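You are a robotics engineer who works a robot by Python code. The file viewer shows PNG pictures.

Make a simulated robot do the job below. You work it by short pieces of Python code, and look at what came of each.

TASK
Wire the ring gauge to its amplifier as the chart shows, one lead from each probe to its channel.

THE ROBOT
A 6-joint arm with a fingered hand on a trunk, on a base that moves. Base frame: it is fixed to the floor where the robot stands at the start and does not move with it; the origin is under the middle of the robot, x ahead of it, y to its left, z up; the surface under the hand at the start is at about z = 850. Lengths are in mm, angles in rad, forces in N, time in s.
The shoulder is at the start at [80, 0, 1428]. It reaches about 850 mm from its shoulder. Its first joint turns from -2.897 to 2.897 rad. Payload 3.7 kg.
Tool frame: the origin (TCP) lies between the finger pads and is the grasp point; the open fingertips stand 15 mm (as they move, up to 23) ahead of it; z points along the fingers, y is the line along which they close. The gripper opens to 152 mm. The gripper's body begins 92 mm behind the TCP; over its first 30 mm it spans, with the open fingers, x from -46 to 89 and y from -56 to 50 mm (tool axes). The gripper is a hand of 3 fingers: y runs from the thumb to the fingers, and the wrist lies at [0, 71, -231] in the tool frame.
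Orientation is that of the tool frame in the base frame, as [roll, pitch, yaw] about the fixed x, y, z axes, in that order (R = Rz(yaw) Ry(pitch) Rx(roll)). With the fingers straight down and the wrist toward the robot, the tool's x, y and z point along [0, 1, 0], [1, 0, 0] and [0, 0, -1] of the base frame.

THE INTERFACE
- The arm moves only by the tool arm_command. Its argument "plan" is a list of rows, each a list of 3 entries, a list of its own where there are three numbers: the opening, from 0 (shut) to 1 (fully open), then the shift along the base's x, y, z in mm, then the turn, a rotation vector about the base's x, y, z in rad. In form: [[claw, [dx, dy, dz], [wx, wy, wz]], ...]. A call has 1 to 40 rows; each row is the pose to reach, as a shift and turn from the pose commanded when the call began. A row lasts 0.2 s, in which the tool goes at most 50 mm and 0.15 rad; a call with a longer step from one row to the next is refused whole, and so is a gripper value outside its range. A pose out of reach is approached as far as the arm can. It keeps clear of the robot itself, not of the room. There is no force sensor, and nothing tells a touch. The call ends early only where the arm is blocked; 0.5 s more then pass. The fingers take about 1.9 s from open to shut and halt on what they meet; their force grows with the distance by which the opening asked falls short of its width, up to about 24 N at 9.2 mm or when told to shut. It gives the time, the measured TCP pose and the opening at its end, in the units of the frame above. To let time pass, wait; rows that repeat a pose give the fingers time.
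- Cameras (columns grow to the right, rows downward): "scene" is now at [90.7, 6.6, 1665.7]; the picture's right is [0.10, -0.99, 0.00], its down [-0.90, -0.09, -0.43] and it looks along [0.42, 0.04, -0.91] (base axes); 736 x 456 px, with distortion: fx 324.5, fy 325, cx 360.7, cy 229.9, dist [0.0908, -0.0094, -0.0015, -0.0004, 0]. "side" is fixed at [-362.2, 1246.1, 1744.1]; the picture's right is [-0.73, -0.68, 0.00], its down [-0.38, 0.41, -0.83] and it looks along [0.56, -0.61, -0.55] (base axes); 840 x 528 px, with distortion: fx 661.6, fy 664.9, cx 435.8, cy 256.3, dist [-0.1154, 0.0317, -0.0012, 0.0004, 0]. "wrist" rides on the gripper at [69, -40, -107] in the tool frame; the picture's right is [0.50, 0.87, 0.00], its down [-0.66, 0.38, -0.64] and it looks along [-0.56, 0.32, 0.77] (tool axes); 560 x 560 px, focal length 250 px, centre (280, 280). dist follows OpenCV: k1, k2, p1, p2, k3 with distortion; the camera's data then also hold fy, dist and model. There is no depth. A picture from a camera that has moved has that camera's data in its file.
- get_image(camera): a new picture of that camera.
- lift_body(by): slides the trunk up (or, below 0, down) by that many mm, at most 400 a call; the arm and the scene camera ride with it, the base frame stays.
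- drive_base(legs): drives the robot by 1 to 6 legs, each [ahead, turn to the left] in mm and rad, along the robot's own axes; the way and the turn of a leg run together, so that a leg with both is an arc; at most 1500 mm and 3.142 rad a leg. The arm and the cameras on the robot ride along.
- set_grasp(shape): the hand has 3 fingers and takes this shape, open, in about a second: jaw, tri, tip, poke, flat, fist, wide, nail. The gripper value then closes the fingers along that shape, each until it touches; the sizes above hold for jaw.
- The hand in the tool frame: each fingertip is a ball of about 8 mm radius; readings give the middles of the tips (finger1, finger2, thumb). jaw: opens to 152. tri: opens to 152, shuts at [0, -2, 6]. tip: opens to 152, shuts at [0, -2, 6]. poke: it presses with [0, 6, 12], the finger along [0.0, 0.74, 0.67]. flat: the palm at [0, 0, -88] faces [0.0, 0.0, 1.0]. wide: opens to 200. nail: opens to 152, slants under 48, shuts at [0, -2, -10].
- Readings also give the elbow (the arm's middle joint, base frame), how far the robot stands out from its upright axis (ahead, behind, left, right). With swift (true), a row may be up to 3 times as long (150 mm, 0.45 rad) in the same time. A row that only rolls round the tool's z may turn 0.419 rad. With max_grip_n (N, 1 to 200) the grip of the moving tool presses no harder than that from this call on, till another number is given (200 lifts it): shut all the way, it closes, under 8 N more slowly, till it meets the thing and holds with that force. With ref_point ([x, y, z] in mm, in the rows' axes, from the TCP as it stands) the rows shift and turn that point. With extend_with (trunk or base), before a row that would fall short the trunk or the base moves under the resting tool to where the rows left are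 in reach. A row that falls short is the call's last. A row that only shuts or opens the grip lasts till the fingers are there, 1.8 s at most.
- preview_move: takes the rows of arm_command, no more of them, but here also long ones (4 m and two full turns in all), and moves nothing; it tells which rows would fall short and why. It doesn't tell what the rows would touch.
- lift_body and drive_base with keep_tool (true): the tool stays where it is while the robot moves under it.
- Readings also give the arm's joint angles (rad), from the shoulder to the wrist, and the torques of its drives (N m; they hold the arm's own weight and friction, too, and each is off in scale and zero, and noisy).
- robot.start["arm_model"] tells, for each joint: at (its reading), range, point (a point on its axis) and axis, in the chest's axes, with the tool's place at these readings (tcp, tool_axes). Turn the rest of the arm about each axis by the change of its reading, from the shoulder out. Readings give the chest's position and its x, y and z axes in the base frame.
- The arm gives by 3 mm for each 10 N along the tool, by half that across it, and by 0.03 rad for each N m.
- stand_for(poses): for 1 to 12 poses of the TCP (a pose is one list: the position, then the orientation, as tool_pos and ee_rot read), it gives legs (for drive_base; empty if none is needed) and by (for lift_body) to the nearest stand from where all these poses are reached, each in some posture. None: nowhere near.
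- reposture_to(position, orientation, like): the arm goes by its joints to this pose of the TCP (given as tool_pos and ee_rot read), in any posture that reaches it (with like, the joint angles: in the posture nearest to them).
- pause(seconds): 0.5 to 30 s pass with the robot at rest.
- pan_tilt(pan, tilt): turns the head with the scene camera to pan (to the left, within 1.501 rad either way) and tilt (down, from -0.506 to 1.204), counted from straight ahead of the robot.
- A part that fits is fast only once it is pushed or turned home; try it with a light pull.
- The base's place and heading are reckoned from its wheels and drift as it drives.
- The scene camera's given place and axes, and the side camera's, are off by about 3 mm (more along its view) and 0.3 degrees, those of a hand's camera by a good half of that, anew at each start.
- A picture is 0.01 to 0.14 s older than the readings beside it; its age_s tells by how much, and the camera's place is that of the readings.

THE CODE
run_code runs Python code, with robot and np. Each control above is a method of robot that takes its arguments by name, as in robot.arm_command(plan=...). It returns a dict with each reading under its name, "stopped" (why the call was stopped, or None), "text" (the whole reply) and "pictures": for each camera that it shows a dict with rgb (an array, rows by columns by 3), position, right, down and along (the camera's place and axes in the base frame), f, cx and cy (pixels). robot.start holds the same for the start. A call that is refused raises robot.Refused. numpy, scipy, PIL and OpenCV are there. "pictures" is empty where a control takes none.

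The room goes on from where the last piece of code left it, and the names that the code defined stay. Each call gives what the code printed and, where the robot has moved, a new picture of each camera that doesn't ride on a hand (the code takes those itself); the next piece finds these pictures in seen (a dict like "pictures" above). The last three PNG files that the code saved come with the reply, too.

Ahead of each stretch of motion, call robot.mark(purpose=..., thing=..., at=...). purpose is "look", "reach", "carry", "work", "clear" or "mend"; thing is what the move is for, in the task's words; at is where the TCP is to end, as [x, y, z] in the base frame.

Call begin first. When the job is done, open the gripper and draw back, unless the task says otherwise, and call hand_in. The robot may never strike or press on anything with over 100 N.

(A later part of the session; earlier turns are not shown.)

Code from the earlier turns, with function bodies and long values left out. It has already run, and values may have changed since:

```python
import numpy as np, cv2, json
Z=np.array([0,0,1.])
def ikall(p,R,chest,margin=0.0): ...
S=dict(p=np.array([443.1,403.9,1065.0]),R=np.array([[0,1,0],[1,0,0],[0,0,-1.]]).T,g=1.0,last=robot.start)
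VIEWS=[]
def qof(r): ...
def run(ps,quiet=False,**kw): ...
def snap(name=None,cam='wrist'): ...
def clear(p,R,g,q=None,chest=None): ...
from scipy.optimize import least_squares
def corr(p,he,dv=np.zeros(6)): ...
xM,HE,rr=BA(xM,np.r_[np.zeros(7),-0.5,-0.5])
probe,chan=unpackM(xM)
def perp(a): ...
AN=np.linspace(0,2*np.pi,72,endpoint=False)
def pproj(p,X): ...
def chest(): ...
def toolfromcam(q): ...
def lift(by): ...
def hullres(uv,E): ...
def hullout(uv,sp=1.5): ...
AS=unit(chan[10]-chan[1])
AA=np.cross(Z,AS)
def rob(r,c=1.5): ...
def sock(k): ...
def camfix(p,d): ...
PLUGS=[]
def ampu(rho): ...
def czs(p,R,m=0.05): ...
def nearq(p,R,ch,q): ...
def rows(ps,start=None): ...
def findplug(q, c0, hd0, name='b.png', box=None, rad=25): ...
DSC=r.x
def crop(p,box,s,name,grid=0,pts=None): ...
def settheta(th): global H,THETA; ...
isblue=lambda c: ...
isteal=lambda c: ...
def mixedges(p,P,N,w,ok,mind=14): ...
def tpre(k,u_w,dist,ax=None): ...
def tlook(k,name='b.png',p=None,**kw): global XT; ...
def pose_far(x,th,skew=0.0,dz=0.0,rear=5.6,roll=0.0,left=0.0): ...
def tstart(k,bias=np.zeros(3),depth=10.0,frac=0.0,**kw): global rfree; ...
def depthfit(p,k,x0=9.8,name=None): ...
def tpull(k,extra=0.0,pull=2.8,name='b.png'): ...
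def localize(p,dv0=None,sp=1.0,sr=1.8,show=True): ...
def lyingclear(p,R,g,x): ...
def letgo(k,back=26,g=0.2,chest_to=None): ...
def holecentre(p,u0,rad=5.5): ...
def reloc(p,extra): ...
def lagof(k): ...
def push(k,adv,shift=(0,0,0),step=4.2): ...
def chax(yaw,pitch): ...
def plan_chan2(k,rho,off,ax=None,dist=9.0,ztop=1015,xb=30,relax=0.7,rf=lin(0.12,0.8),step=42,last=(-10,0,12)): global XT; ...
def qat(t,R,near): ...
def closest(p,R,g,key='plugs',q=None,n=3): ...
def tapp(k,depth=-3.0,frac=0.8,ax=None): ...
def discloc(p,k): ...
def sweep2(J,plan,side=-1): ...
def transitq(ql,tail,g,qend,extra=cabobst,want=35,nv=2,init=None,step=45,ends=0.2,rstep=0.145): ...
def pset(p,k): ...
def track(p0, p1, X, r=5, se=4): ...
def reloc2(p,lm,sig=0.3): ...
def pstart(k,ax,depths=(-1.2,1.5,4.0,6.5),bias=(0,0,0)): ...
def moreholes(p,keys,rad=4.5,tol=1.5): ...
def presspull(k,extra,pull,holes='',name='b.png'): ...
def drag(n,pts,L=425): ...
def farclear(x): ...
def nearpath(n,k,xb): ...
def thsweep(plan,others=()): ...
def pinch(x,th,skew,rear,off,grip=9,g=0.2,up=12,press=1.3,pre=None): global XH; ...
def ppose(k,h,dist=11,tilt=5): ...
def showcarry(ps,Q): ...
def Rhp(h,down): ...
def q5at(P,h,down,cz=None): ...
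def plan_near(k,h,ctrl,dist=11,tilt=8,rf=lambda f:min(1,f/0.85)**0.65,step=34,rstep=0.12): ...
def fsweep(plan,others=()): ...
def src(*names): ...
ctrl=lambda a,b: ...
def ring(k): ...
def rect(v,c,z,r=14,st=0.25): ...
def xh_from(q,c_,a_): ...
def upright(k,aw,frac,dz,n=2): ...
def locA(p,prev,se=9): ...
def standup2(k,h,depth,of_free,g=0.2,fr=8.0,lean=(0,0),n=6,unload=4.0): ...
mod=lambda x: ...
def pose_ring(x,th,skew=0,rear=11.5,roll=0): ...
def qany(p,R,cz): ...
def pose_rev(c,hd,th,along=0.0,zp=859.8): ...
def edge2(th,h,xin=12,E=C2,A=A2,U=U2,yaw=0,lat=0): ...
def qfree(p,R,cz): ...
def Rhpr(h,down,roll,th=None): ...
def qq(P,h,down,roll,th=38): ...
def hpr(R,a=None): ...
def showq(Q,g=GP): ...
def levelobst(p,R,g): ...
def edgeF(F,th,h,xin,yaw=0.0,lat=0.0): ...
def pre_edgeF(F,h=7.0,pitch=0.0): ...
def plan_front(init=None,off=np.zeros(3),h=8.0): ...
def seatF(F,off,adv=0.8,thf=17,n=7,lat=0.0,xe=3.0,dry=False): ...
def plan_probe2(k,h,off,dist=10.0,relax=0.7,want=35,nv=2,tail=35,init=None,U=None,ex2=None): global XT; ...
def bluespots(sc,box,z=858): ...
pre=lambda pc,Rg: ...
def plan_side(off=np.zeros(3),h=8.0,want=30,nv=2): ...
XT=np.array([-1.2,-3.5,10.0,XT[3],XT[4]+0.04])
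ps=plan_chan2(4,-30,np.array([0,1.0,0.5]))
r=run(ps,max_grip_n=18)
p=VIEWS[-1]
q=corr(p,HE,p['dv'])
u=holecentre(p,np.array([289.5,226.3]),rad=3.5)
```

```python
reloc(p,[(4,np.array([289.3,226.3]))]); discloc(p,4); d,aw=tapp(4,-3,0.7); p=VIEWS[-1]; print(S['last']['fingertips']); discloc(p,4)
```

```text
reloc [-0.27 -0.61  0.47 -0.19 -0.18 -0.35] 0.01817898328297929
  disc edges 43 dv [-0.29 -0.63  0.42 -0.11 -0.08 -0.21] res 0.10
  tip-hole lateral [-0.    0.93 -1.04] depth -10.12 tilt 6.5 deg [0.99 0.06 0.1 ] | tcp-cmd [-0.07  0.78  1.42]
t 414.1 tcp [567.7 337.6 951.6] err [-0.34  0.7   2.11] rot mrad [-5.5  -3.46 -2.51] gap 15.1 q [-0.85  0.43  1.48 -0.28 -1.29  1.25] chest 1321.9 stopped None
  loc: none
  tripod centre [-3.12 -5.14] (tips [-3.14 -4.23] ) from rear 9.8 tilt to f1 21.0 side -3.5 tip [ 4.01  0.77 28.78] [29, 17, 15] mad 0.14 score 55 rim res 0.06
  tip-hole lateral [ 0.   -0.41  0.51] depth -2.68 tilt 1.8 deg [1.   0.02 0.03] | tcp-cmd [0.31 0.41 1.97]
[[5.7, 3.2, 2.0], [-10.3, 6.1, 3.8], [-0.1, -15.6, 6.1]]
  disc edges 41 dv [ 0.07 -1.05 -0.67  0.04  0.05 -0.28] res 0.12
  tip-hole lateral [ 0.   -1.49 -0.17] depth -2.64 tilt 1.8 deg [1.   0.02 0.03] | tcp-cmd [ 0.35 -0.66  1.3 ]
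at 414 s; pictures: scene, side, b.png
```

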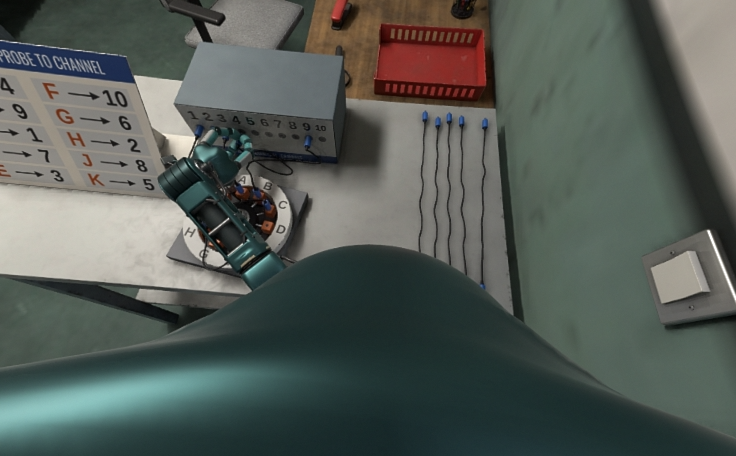

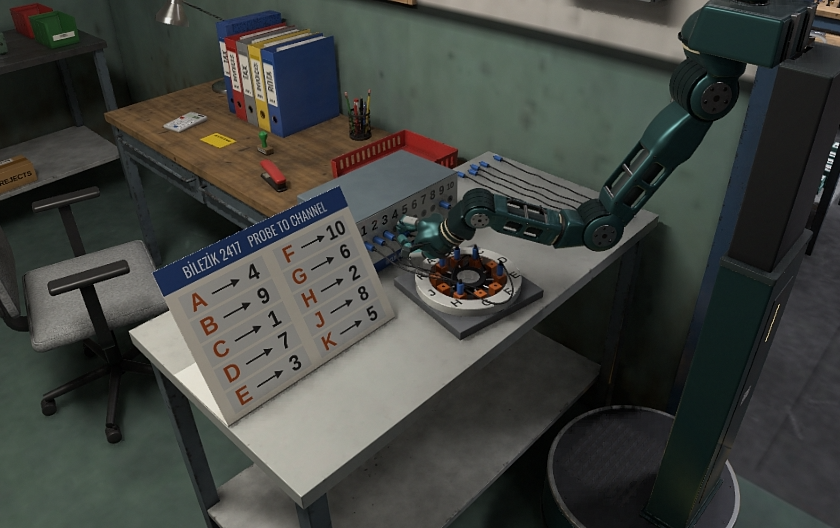

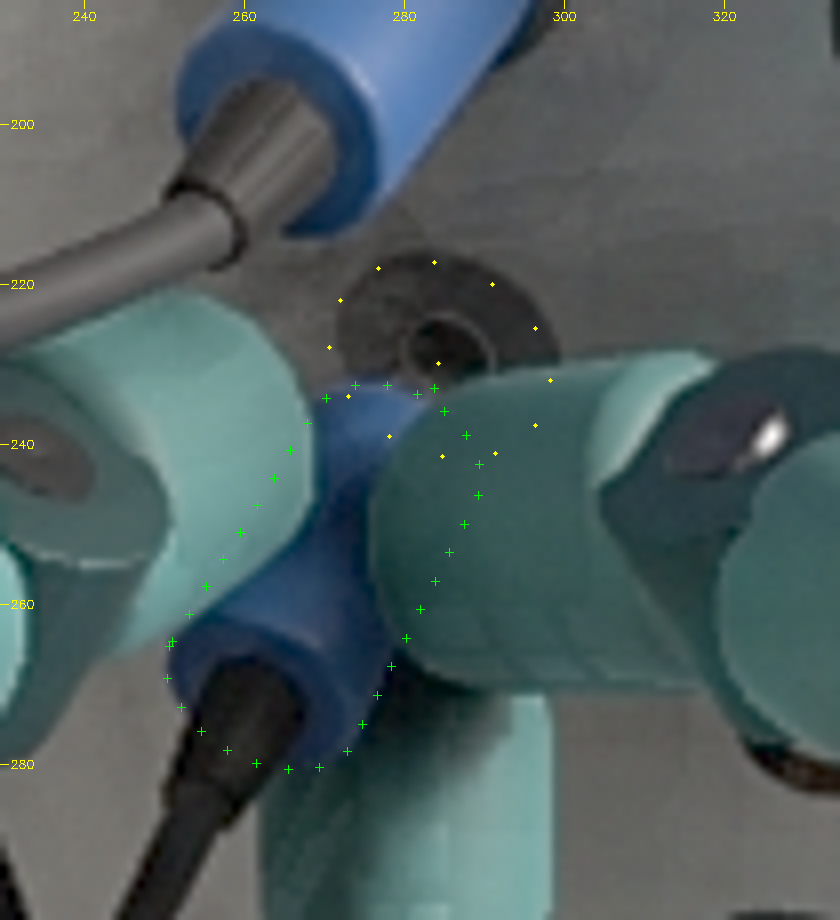

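```python
LAG0=lagof(4); d,aw=tstart(4,bias=np.array([0,-0.2,0]),depth=8,multi=True); print('lag %.1f'%(lagof(4)-LAG0),S['last']['fingertips']); p=VIEWS[-1]; discloc(p,4)
```

```text
t 415.2 tcp [574.8 340.7 951.5] err [-3.88  2.5   1.84] rot mrad [ 4.13 -2.62 -0.64] gap 15.2 q [-0.83  0.45  1.45 -0.27 -1.27  1.25] chest 1323.1 stopped None
  force [ 3.48  0.08 -1.75]
  loc: none
  tripod centre [-3.12 -5.25] (tips [-3.14 -4.23] ) from rear 10.3 tilt to f1 21.7 side -5.2 tip [ 3.75  1.33 28.13] [33, 12, 17] mad 0.14 score 55 rim res 0.06
  tip-hole lateral [-0.    0.13  1.56] depth 3.30 tilt 3.0 deg [ 1.   -0.    0.05] | tcp-cmd [-3.79 -0.03  2.34]
lag 3.5 [[5.7, 3.2, 2.0], [-10.3, 6.1, 3.8], [-0.1, -15.6, 6.1]]
  disc edges 21 dv [-0.04  0.21 -0.22  0.05  0.07  0.05] res 0.10
  tip-hole lateral [-0.    0.35  1.33] depth 3.25 tilt 3.0 deg [ 1.   -0.    0.05] | tcp-cmd [-3.84  0.18  2.11]
at 415 s; pictures: scene, side, b.png
```

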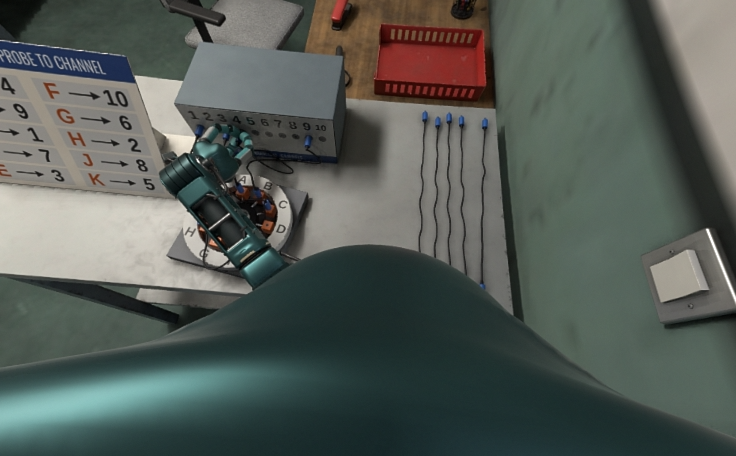

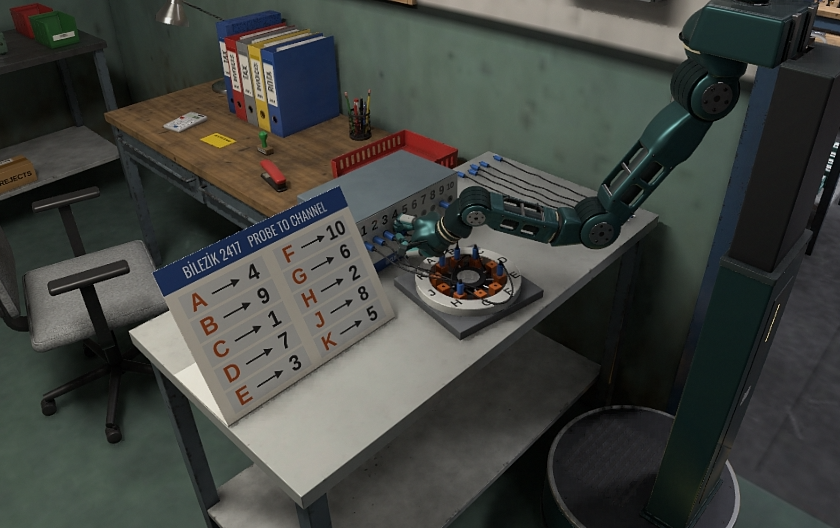

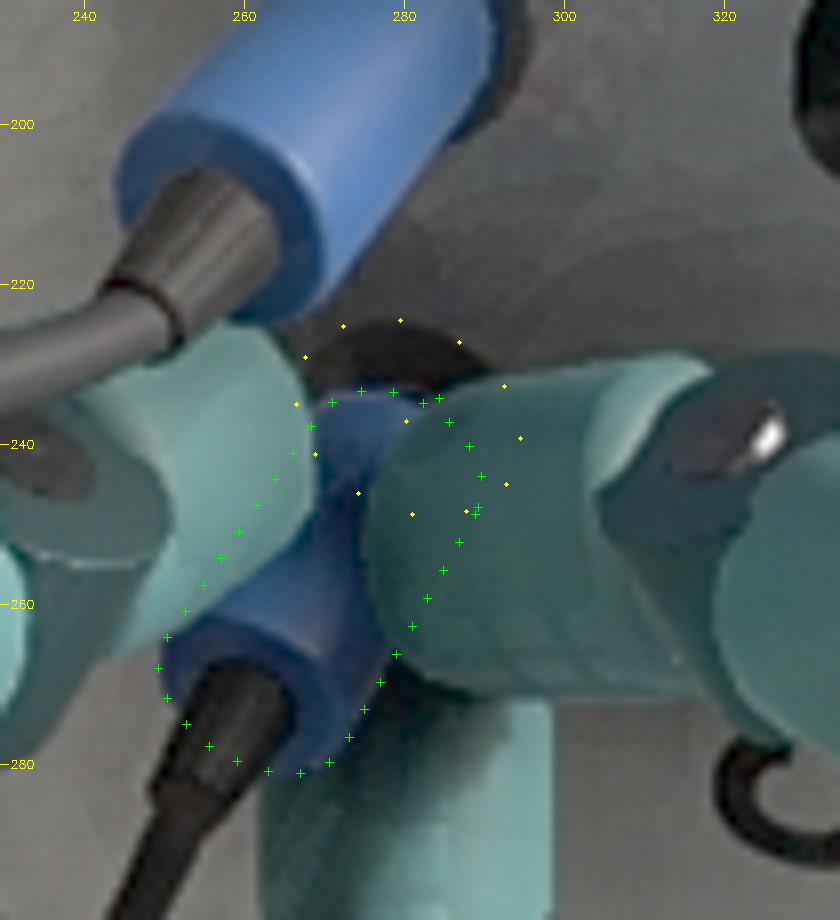

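```python
d,aw=push(4,5.5,shift=(0,0,0.5),step=3); print(S['last']['fingertips']); p=VIEWS[-1]; discloc(p,4)
```

```text
t 416.0 tcp [577.5 339.5 951.8] err [-6.68  1.3   1.64] rot mrad [3.92 0.2  1.77] gap 15.3 q [-0.83  0.46  1.44 -0.26 -1.26  1.24] chest 1321.6 stopped None
  force [11.2   0.32 -3.16] lag 6.7
  loc: none
  tripod centre [-3.17 -5.18] (tips [-3.33 -4.43] ) from rear 10.7 tilt to f1 21.0 side -5.7 tip [ 3.25  1.34 27.83] [25, 20, 17] mad 0.13 score 56 rim res 0.14
  tip-hole lateral [-0.    0.11  1.44] depth 6.11 tilt 2.5 deg [ 1.   -0.01  0.04] | tcp-cmd [-6.06  0.26  1.94]
  socket 4 depth 6.37 tilt [0.47 0.48] off [0.   0.04] [29, 21, 19] mad 0.16
[[5.1, 3.3, 1.0], [-10.2, 6.0, 2.6], [-0.1, -15.6, 6.1]]
  disc edges 20 dv [-0.32 -0.36 -0.37  0.04  0.09 -0.13] res 0.13
  tip-hole lateral [ 0.   -0.27  1.06] depth 5.78 tilt 2.5 deg [ 1.   -0.01  0.04] | tcp-cmd [-6.39 -0.11  1.56]
at 416 s; pictures: scene, side, b.png
```

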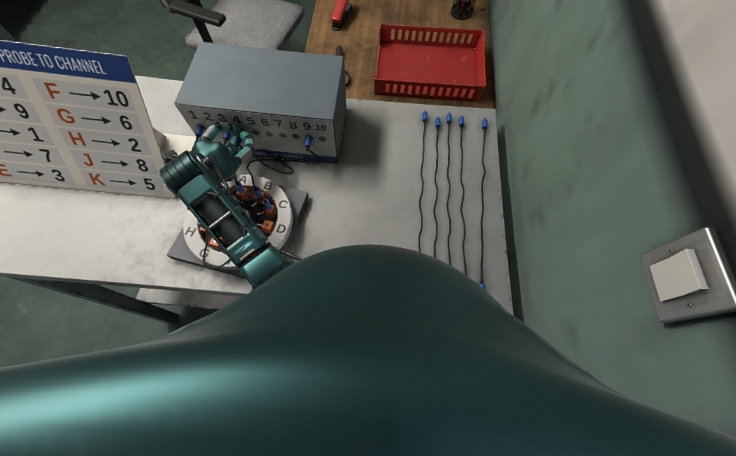

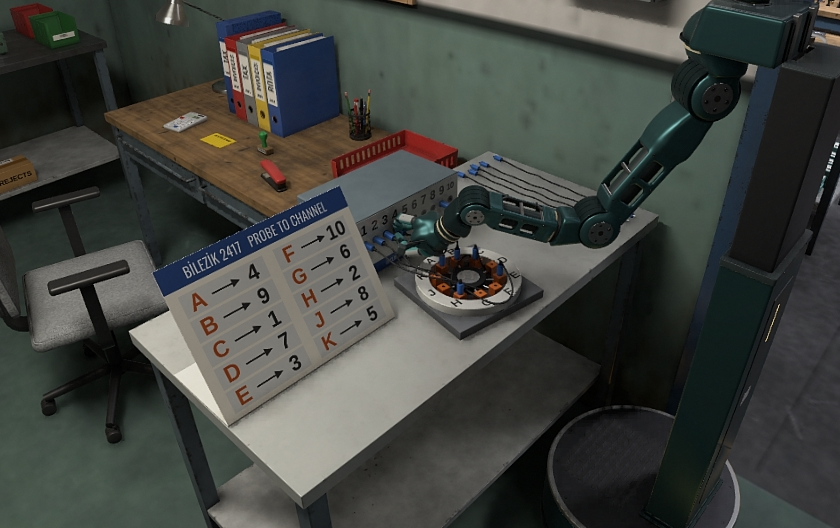

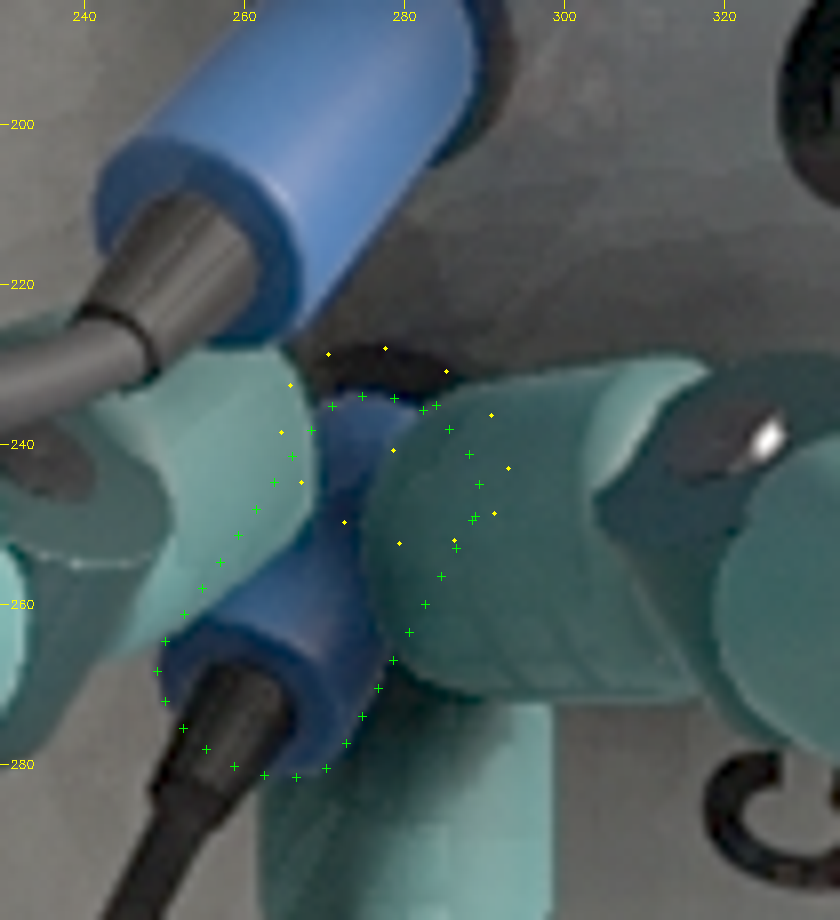

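```python
d,aw=push(4,4.2,shift=(0,0.1,1.1),step=2.5); print(S['last']['fingertips']); p=VIEWS[-1]; discloc(p,4); depthfit(p,4,x0=9)
```

```text
t 416.7 tcp [582.9 340.6 953.1] err [-5.48  2.29  1.84] rot mrad [5.18 4.42 0.13] gap 15.4 q [-0.82  0.47  1.42 -0.26 -1.26  1.24] chest 1321.6 stopped None
  force [ 9.76  1.13 -0.06] lag 5.5
  loc: none
  tripod centre [-3.2  -5.19] (tips [-3.33 -4.43] ) from rear 10.9 tilt to f1 20.6 side -5.7 tip [ 3.02  1.2  27.73] [28, 20, 19] mad 0.14 score 58 rim res 0.13
  tip-hole lateral [-0.    0.6   2.44] depth 9.14 tilt 2.1 deg [ 1.   -0.02  0.03] | tcp-cmd [-7.01  0.87  2.14]
  socket 4 depth 10.37 tilt [ 0.22 -1.34] off [0.05 0.13] [29, 21, 17] mad 0.22
[[5.1, 3.3, 1.0], [-10.2, 6.0, 2.6], [-0.1, -15.6, 6.1]]
  disc: too few edges
  socket 4 depth 10.39 tilt [ 0.25 -1.3 ] off [0.05 0.13] [28, 19, 17] mad 0.20
at 417 s; pictures: scene, side, b.png
```

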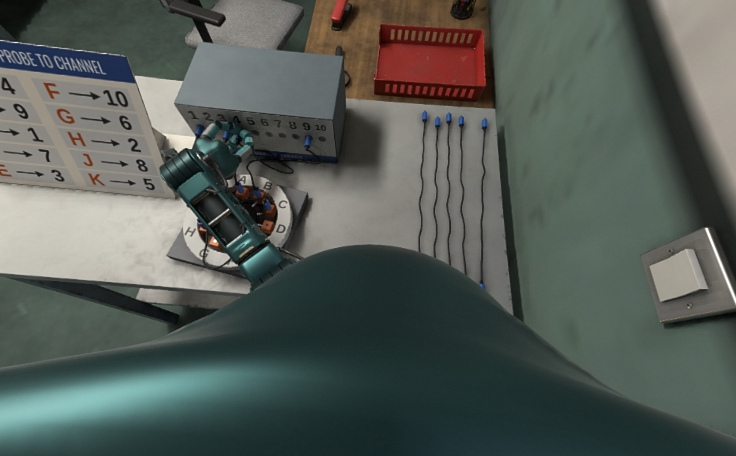

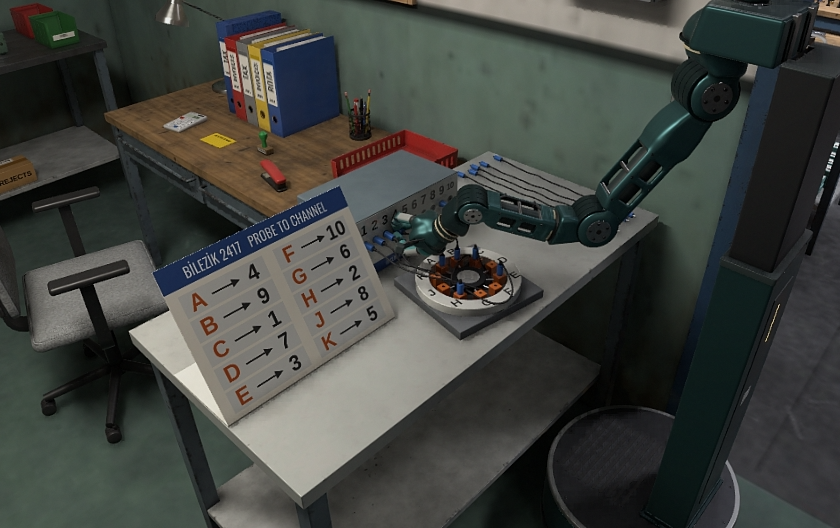

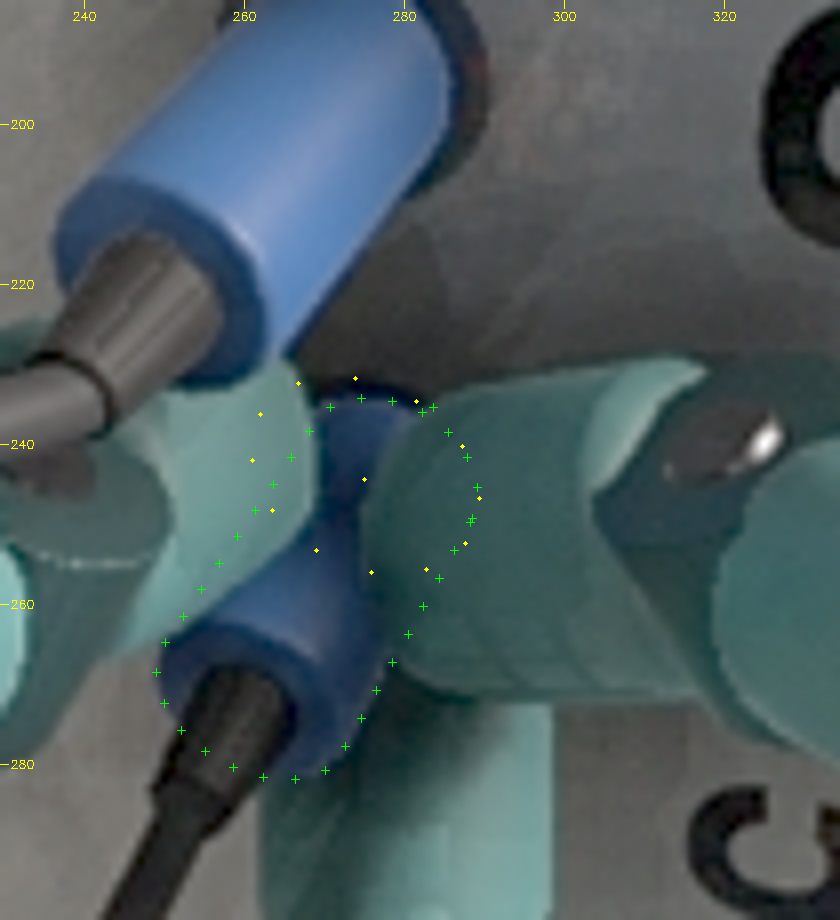

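```python
dp=tpull(4,extra=0.8,pull=1.8)
if dp>9.0:
    r=run(letgo(4,back=28,g=0.17),max_grip_n=6); PLUGS.append(4); p=snap('c.png'); q=localize(p)
    for k in (4,3,2): 
        try: depthfit(p,k)
        except Exception as e: print(k,e)
```

```text
t 418.1 tcp [582.3 338.6 951.8] err [1.66 0.3  0.54] rot mrad [ 3.47  2.17 -1.28] gap 15.1 q [-0.83  0.46  1.44 -0.26 -1.27  1.24] chest 1323.2 stopped None
  force [-0.5  -1.3   0.13] lag -2.0
  loc: none
  socket 4 depth 10.04 tilt [-1.11 -0.24] off [0.04 0.09] [29, 16, 19] mad 0.14
t 419.2 tcp [554.6 340.6 961.3] err [-0.41  0.11  3.06] rot mrad [ 3.67 -0.65 -1.7 ] gap 25.5 q [-0.88  0.42  1.55 -0.29 -1.34  1.27] chest 1323.0 stopped None
  loc: none
  socket 4 depth 12.12 tilt [-2.27 -0.28] off [0.17 0.38] [76, 25, 21] mad 0.23
  socket 3 depth 11.65 tilt [-0.19  5.04] off [-0.29 -0.11] [102, 35, 26] mad 0.14
  socket 2 depth 12.99 tilt [-0.16  2.54] off [-0.37  0.01] [97, 51, 35] mad 0.16
at 419 s; pictures: scene, side, b.png, c.png
```

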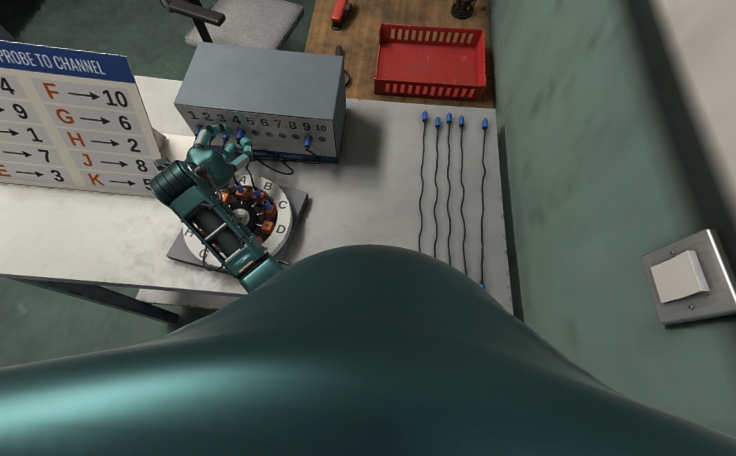

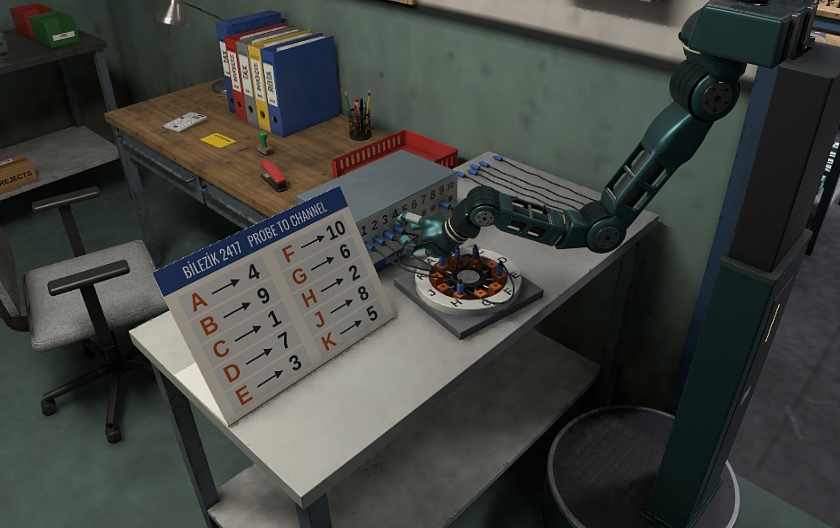

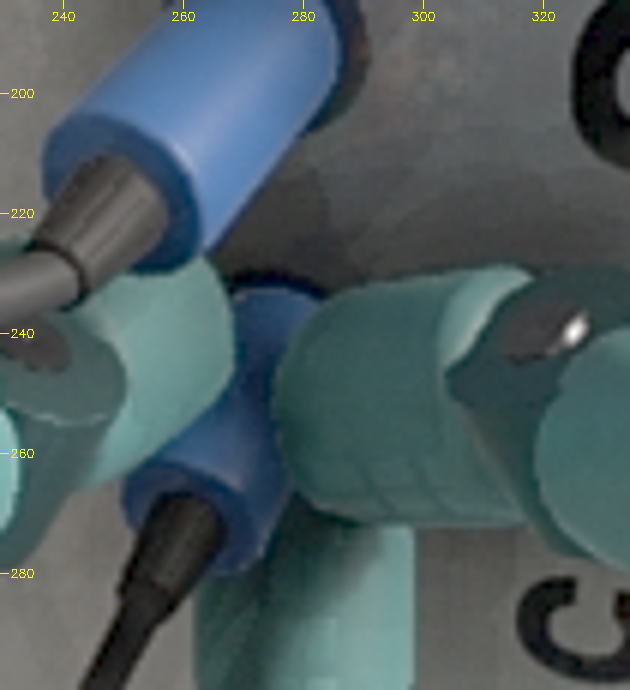

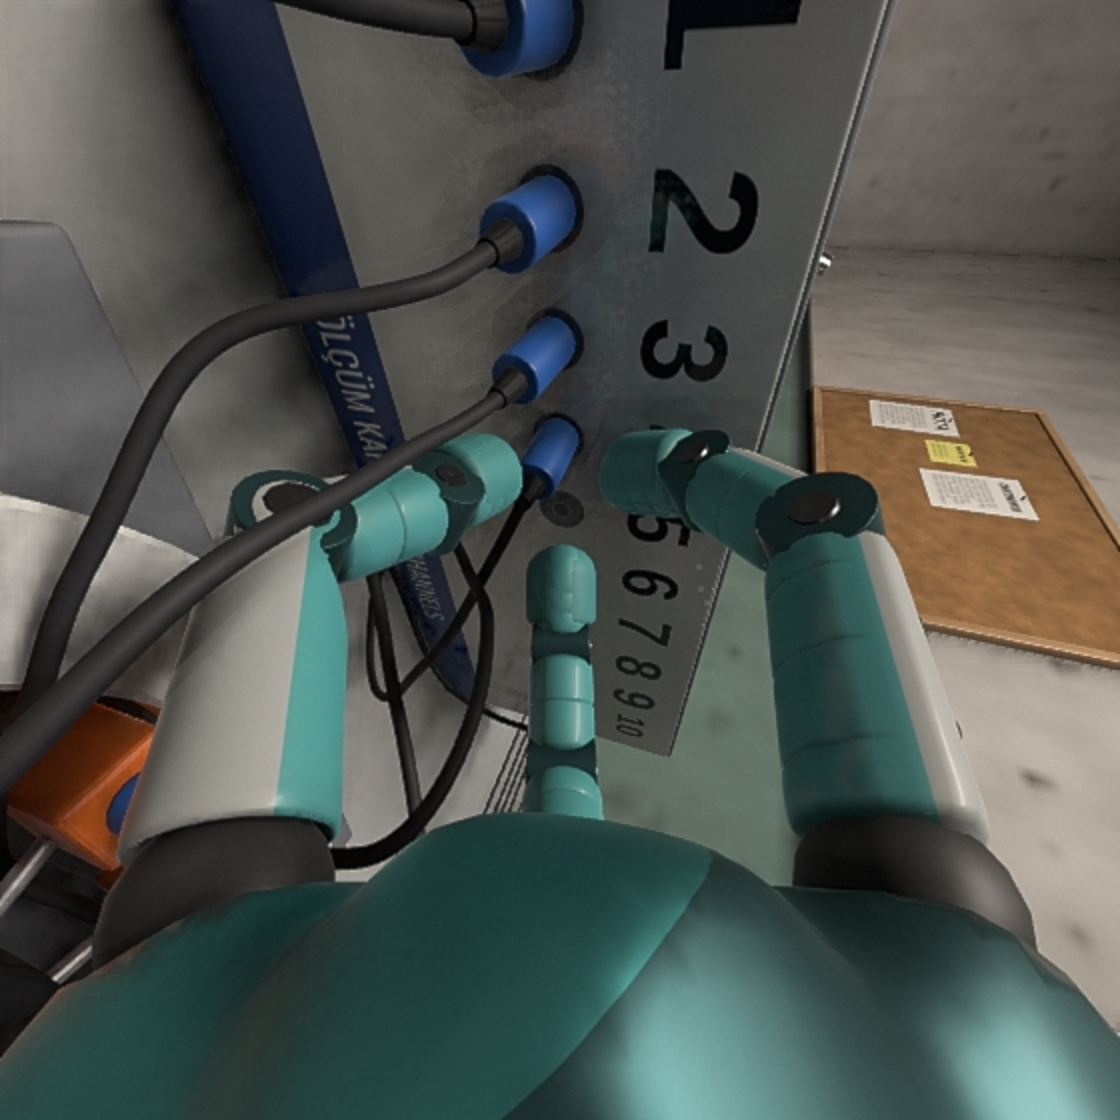

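```python
def multidisc(p,keys,sp=2.0,ws=(5,2.5,1.5),show=True):
    dv=p['dv'].copy() if 'dv' in p else np.zeros(6); rings={}
    for k in keys:
        c,ax=sock(k); e1,e2=perp(ax); rings[k]=c+9.0*(np.cos(AN)[:,None]*e1+np.sin(AN)[:,None]*e2)
    for w in ws:
        Es={}
        for k,ring in rings.items():
            P,N=hullout(pproj(corr(p,HE,dv),ring),1.0); m=(P.min(1)>8)&(P.max(1)<551)
            if m.sum()<4: continue
            E=mixedges(p,P[m],N[m],w,lambda P,ci,co:co.mean()>1.25*ci.mean() and not isblue(co) and not isteal(co) and not isteal(ci) and not isblue(ci))
            if len(E)>=6: Es[k]=E
        if not Es: print('  no discs'); return None
        dv=least_squares(lambda d:np.r_[np.concatenate([rob(hullres(pproj(corr(p,HE,d),rings[k]),E)/0.6,1.2) for k,E in Es.items()]),d[:3]/sp,d[3:]/1.8],dv).x
    p['dv']=dv; p.setdefault('ob',[])
    if show: print('  discs',{k:(len(E),round(float(np.median(np.abs(hullres(pproj(corr(p,HE,dv),rings[k]),E)))),2)) for k,E in Es.items()},'dv',dv)
    return corr(p,HE,dv)
q=multidisc(p,[1,2,3,4,5])
for k in (4,3,2): depthfit(p,k)
crop(q,(225,70,325,270),5,'a.png',20,np.vstack([pproj(q,sock(k)[0]+9*(np.cos(AN[::4])[:,None]*AS+np.sin(AN[::4])[:,None]*Z)) for k in (2,3,4,5)])); None
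```

```text
discs {1: (51, 0.14), 2: (38, 0.21), 3: (25, 0.13), 4: (11, 0.19), 5: (54, 0.07)} dv [-0.25 -1.24 -0.96 -1.01 -0.   -0.36]
  socket 4 depth 9.66 tilt [-1.62 -0.56] off [0.12 0.26] [78, 23, 21] mad 0.19
  socket 3 depth 9.01 tilt [0.02 4.31] off [ 0.01 -0.03] [105, 35, 27] mad 0.15
  socket 2 depth 10.19 tilt [-0.66  1.87] off [ 0.1  -0.05] [120, 51, 36] mad 0.21
at 419 s; pictures: a.png
```

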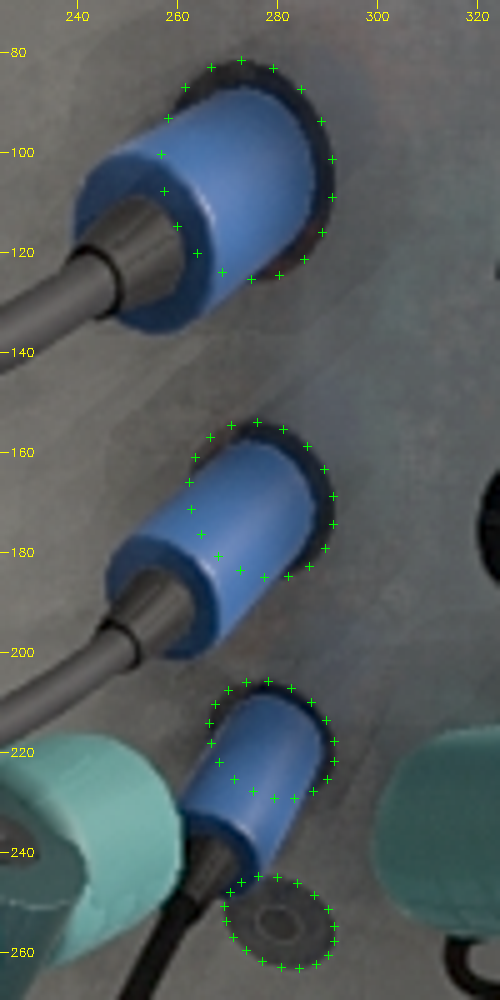

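```python
x6=np.array([305,-108,np.radians(180)])
for y in (-108,-145,-176,-209,-242):
  xx=np.array([{-108:305,-145:289,-176:306,-209:297,-242:295}[y],y,np.pi])
  for th in (36,39):
    s_=''
    for sk in (0,4,8):
        pg,Rg=pose_far(xx,th,sk,0,10.5); z1=czs(pg,Rg,0.02); z2=czs(pg+Z*16,Rg,0.02); s_+=' | sk%d %s up %s wall %d'%(sk,z1,z2,clear(pg,Rg,0.2)['wall'])
    print(y,th,s_)
sd=snap(cam='side'); crop(sd,(560,195,660,255),10,'a.png',20); None
```

```text
-108 36  | sk0 (1380, 1470) up (1390, 1470) wall 137 | sk4 (1370, 1470) up (1380, 1470) wall 141 | sk8 (1360, 1470) up (1380, 1470) wall 147
-108 39  | sk0 (1370, 1470) up (1390, 1470) wall 137 | sk4 (1370, 1470) up (1380, 1470) wall 141 | sk8 (1360, 1470) up (1370, 1470) wall 146
-145 36  | sk0 (1360, 1470) up (1370, 1470) wall 100 | sk4 (1350, 1470) up (1360, 1470) wall 104 | sk8 (1340, 1470) up (1350, 1470) wall 110
-145 39  | sk0 (1350, 1470) up (1370, 1470) wall 100 | sk4 (1340, 1470) up (1360, 1470) wall 104 | sk8 (1330, 1470) up (1350, 1470) wall 109
-176 36  | sk0 (1330, 1470) up (1340, 1470) wall 69 | sk4 (1330, 1470) up (1340, 1470) wall 73 | sk8 (1340, 1470) up (1360, 1470) wall 79
-176 39  | sk0 (1330, 1470) up (1340, 1470) wall 69 | sk4 (1330, 1470) up (1340, 1470) wall 73 | sk8 (1340, 1470) up (1360, 1470) wall 78
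-209 36  | sk0 (1330, 1470) up (1350, 1470) wall 36 | sk4 (1350, 1470) up (1360, 1470) wall 40 | sk8 (1360, 1470) up (1380, 1470) wall 46
-209 39  | sk0 (1330, 1470) up (1350, 1470) wall 36 | sk4 (1350, 1470) up (1360, 1470) wall 40 | sk8 (1370, 1470) up (1380, 1470) wall 45
-242 36  | sk0 (1340, 1470) up (1360, 1470) wall 3 | sk4 (1360, 1470) up (1380, 1470) wall 7 | sk8 (1250, 1470) up (1270, 1470) wall 13
-242 39  | sk0 (1350, 1470) up (1360, 1470) wall 3 | sk4 (1360, 1470) up (1380, 1470) wall 7 | sk8 (1250, 1470) up (1270, 1470) wall 12
at 419 s; pictures: a.png
```

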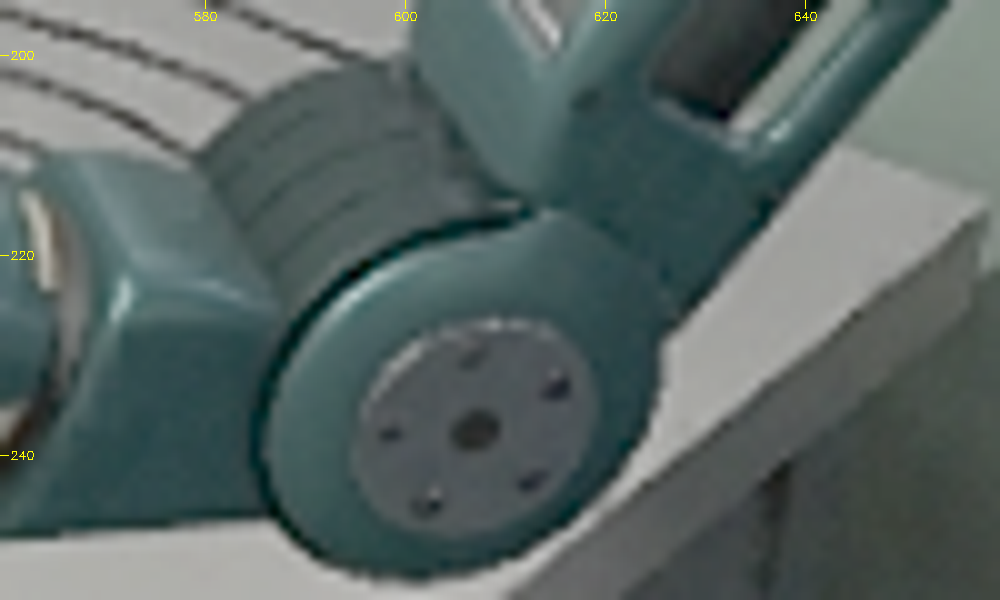

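```python
sc=camfix(snap(cam='scene'),DSC); bs=bluespots(sc,(400,100,500,140))
for xx in ((781.5,-107.5),(764.5,-144),(781,-174.5),(773.5,-208),(770,-271)):
  for th in (35,39):
    s_=''
    for sk in (-12,-6,0):
        pg,Rg=pose_far(np.r_[xx,0],th,sk,0,10.5); z1=czs(pg,Rg,0.3); s_+=' | sk%d %s wall %d'%(sk,z1,clear(pg,Rg,0.2)['wall'])
    print(xx,th,s_)
XT=np.array([-0.6,-1.5,9,0.18,0.10])
for rho in (-35,-25,-15):
    pe_,Re_=tpre(5,ampu(rho),-9.8)
    for cz in (1280,1400):
        ch_=np.array([0,0,cz]); s=ikall(pe_,Re_,ch_); print(rho,cz,np.round(s[0],2),{a:round(b) for a,b in clear(pe_,Re_,0.07,s[0],ch_).items() if b<40})
```

```text
[424.5 116. ] [ 778.7 -107.8] hd 1 38
   [448.8 117.3] [ 779.8 -174.8] hd 1 39
   [437.3 121.7] [ 761.5 -143.5] hd -2 42
   [461.1 120.6] [ 771.2 -208.1] hd -4 43
   [484.6 123.1] [ 767.4 -271.2] hd -8 48
(781.5, -107.5) 35  | sk-12 (1020, 1300) wall 169 | sk-6 (1050, 1290) wall 150 | sk0 (1070, 1260) wall 133
(781.5, -107.5) 39  | sk-12 (1040, 1290) wall 166 | sk-6 (1070, 1270) wall 149 | sk0 (1090, 1250) wall 133
(764.5, -144) 35  | sk-12 (1060, 1320) wall 132 | sk-6 (1080, 1300) wall 114 | sk0 (1110, 1270) wall 96
(764.5, -144) 39  | sk-12 (1080, 1300) wall 130 | sk-6 (1100, 1280) wall 113 | sk0 (1120, 1260) wall 96
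(781, -174.5) 35  | sk-12 (1010, 1260) wall 102 | sk-6 (1030, 1240) wall 83 | sk0 (1050, 1200) wall 66
(781, -174.5) 39  | sk-12 (1030, 1240) wall 99 | sk-6 (1050, 1210) wall 82 | sk0 (1060, 1170) wall 66
(773.5, -208) 35  | sk-12 (1020, 1250) wall 68 | sk-6 (1040, 1220) wall 50 | sk0 (1050, 1170) wall 32
(773.5, -208) 39  | sk-12 (1030, 1220) wall 66 | sk-6 (1050, 1190) wall 49 | sk0 (1040, 1130) wall 32
(770, -271) 35  | sk-12 (1000, 1160) wall 5 | sk-6 (1000, 1090) wall -12 | sk0 None wall -30
(770, -271) 39  | sk-12 (1000, 1110) wall 3 | sk-6 None wall -13 | sk0 None wall -30
-35 1280 [-0.83  0.38  1.6  -0.41 -1.3   1.14] {'amp': 3, 'gauge': 12, 'plugs': -8}
-35 1400 [-0.83  0.36  1.18 -0.51 -0.89  1.36] {'amp': 3, 'gauge': 12, 'plugs': -8}
-25 1280 [-0.8   0.34  1.66 -0.3  -1.2   1.21] {'amp': 3, 'gauge': 17, 'plugs': -5}
-25 1400 [-0.8   0.31  1.24 -0.41 -0.78  1.39] {'amp': 3, 'gauge': 17, 'plugs': -5}
-15 1280 [-0.76  0.3   1.7  -0.2  -1.09  1.26] {'amp': 3, 'gauge': 22, 'plugs': -2}
-15 1400 [-0.76  0.27  1.28 -0.3  -0.65  1.41] {'amp': 3, 'gauge': 22, 'plugs': -2}
at 419 s; pictures: none, as the robot has not moved
```

```python
S['p']=S['p']+np.array([-0.5,-0.6,2.0])
xf=np.array([781.5,-107.5,0.0]); settheta(36); pg,Rg=pose_far(xf,36,-2,0,10.3); print(czs(pg,Rg,0.3))
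DZ=60; ph=pg+Z*(18+DZ); qe=ikall(ph,Rg,chest()); print(np.round(qe,2))
qa=nearq(S['p']+[-14,-6,14],S['R'],chest(),qof(S['last'])); qb=nearq(S['p']+[-24,-22,55],S['R'],chest(),qa)
ps,Q=transitq([qa,qb],[(ph,Rg)],0.2,qe[0],nv=2,want=35)
```

```text
(1070, 1270)
[[ 0.3   0.93  0.64  0.74 -1.29  0.38]]
rows 16 min clearance {'table': (74, 15), 'amp': (29, 3), 'gauge': (41, 0), 'basket': (66, 15), 'plugs': (17, 0), 'cab': (-24, 0)}
  path (540, 333, 976) (540, 298, 1020) (592, 253, 1076) (655, 195, 1094) (712, 129, 1083) (749, 54, 1055) (770, -20, 1011) (780, -93, 962)
  q range [-0.89  0.39  0.64 -0.29 -1.95  0.38] [ 0.3   0.93  1.81  0.74 -1.29  1.26]
   every row is in reach
at 419 s; pictures: scene, side
```

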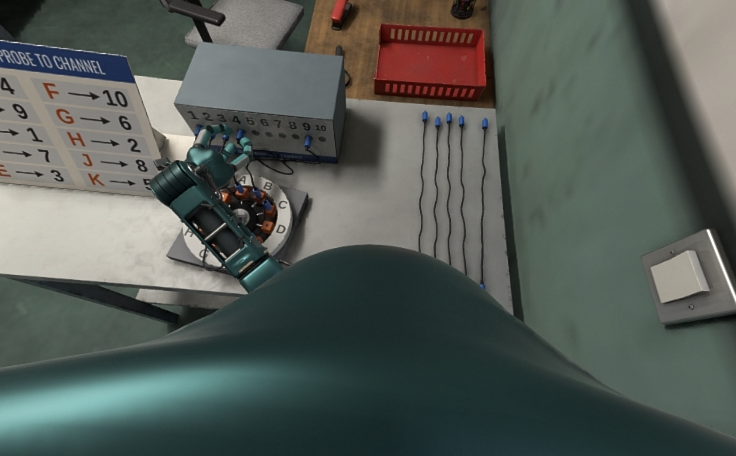

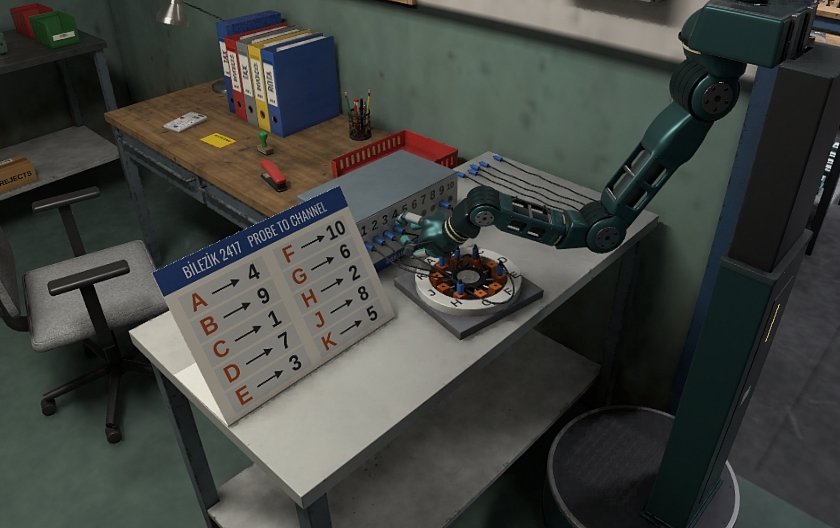

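```python
robot.mark(purpose='reach',thing='plug of lead K-5',at=pg.tolist())
r=run(ps); r=lift(-DZ); p=snap('c.png'); q=localize(p); tp,tR=toolfromcam(q); off=tp-S['p']; print('off',off)
x=findplug(q,xf[:2],xf[2],rad=10)
```

```text
t 423.1 tcp [ 779.  -104.1  946.9] err [-1.19  3.45 -1.52] rot mrad [ 0.28  1.99 -3.02] gap 29.1 q [ 0.29  0.92  0.67  0.73 -1.3   0.41] chest 1323.0 stopped None
lift 424.3 [778.6, -104.3, 887.8] err [-1.59  3.25 -0.62] [0.2, 0.4, 1262.7] None
  loc: none
off [-0.73  2.33 -1.18]
  plug [ 782.02 -108.29] hd -0.1 (68, 18) 0.174 | free fit [ 781.35 -107.3   858.55] [-5.11 -7.68] sd z 0.7
at 424 s; pictures: scene, side, c.png, b.png
```

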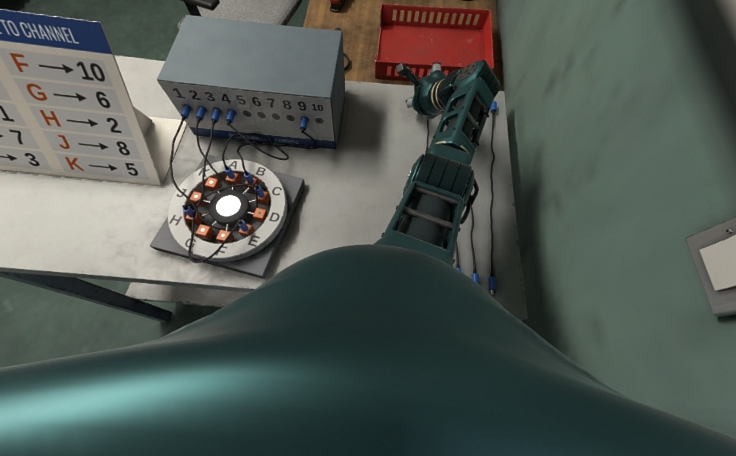

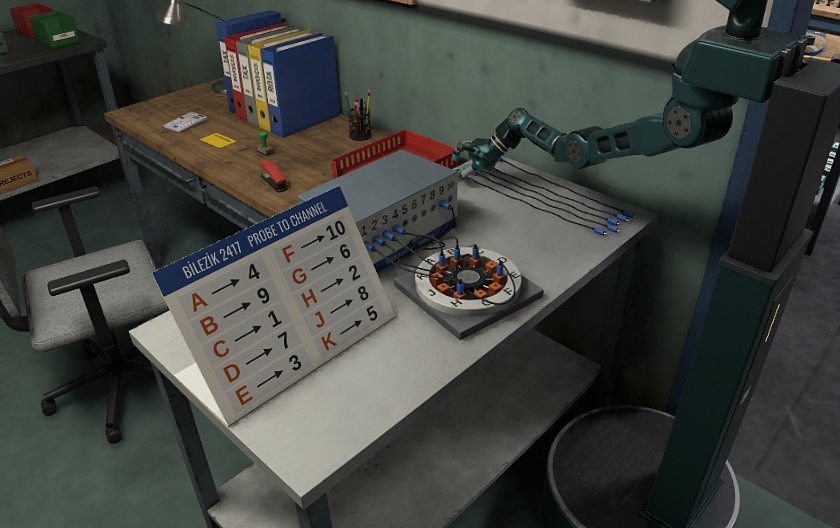

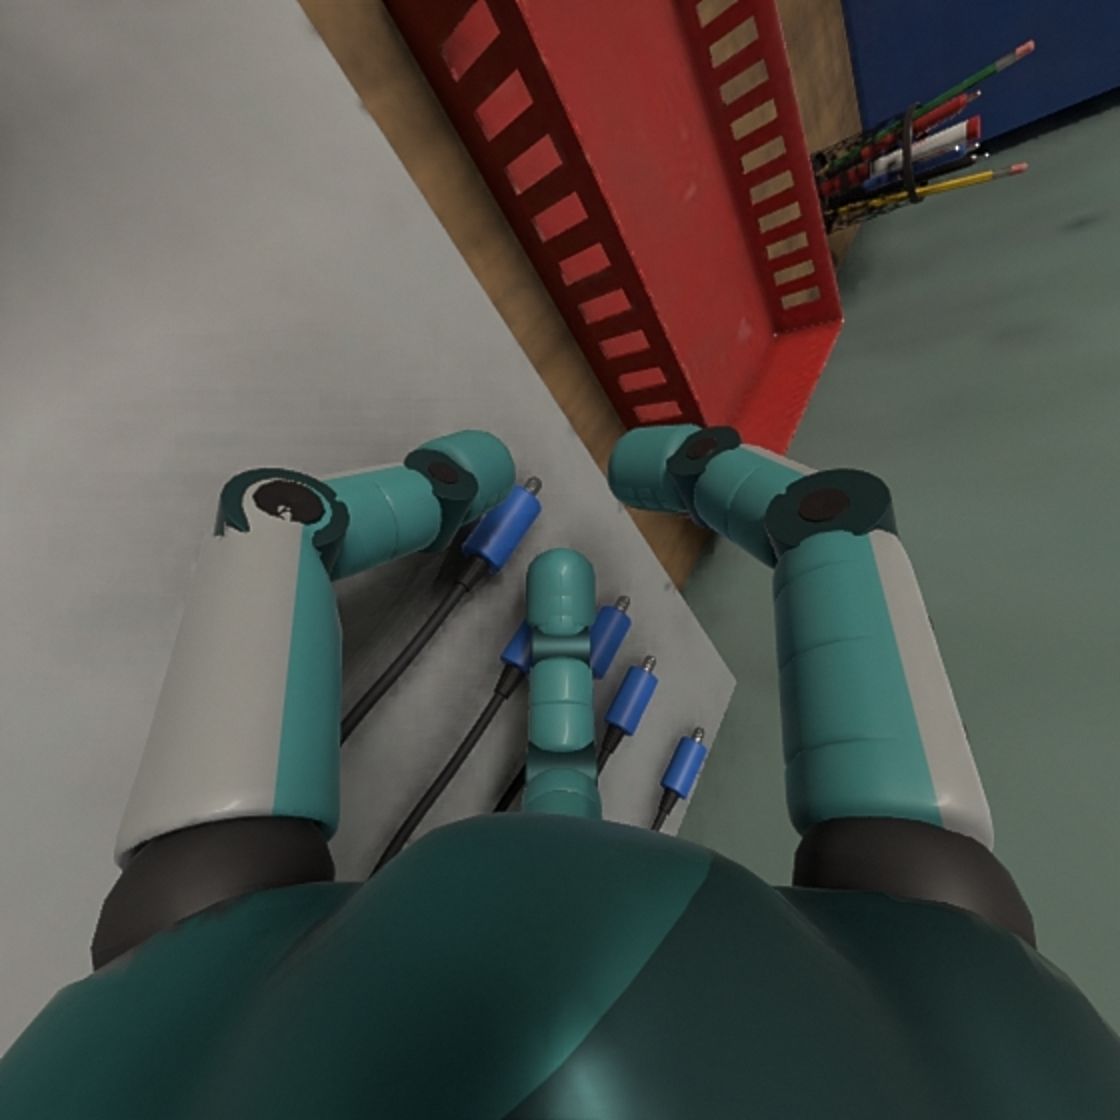

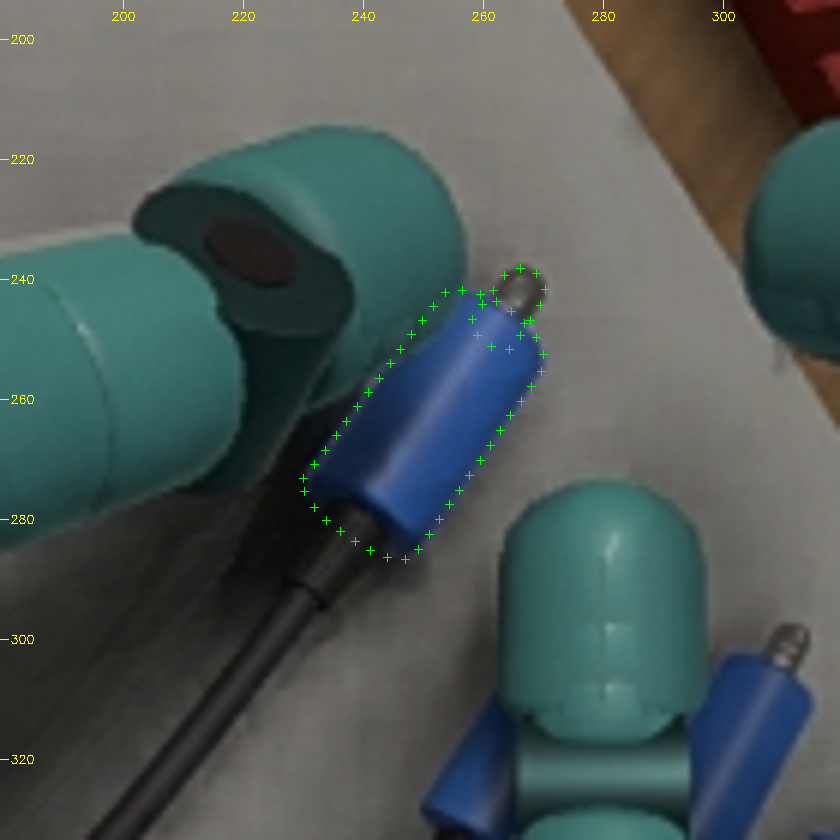

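```python
x7=np.array([764.5,-144,0.]); pg,Rg=pose_far(x,36,0,0,10.3)
print([(g_,round(float(lyingclear(pg-Z*1.5,Rg,g_,x7)),1),round(float(lyingclear(pg,Rg,g_,x)),1)) for g_ in (0.2,0.18,0.13)],ikall(pg-Z*2,Rg,chest()))
off=np.array([-0.9,2.5,-0.9])
pinch(x,36,0,10.3,off,grip=8,g=0.19,press=2.0,up=8)
```

```text
[(0.2, -13.8, 5.0), (0.18, -12.5, 3.7), (0.13, -9.4, 0.5)] [array([ 0.31,  1.04,  0.33,  0.8 , -1.18,  0.21]), array([ 0.31,  1.12,  0.14,  0.83, -1.1 ,  0.12])]
t 426.7 tcp [ 780.5 -108.3  876.1] err [-1.1   2.49 -1.22] rot mrad [-0.43 -1.43 -5.4 ] gap 19.9 q [ 0.3   0.98  0.49  0.77 -1.24  0.29] chest 1262.8 stopped None
[[11.6, 7.1, 3.9], [-12.9, 7.1, 3.9], [0.2, -16.7, 5.4]]
  plug [ 5.6   0.13 -3.8 ] [-3.21 -3.83] (63, 10) 0.167 | at tip plane: t -13.5 s 0.6 from rear 5.1 tilt to z 32.3
  along, up [5.8 3.4]
at 427 s; pictures: scene, side, c.png, b.png
```

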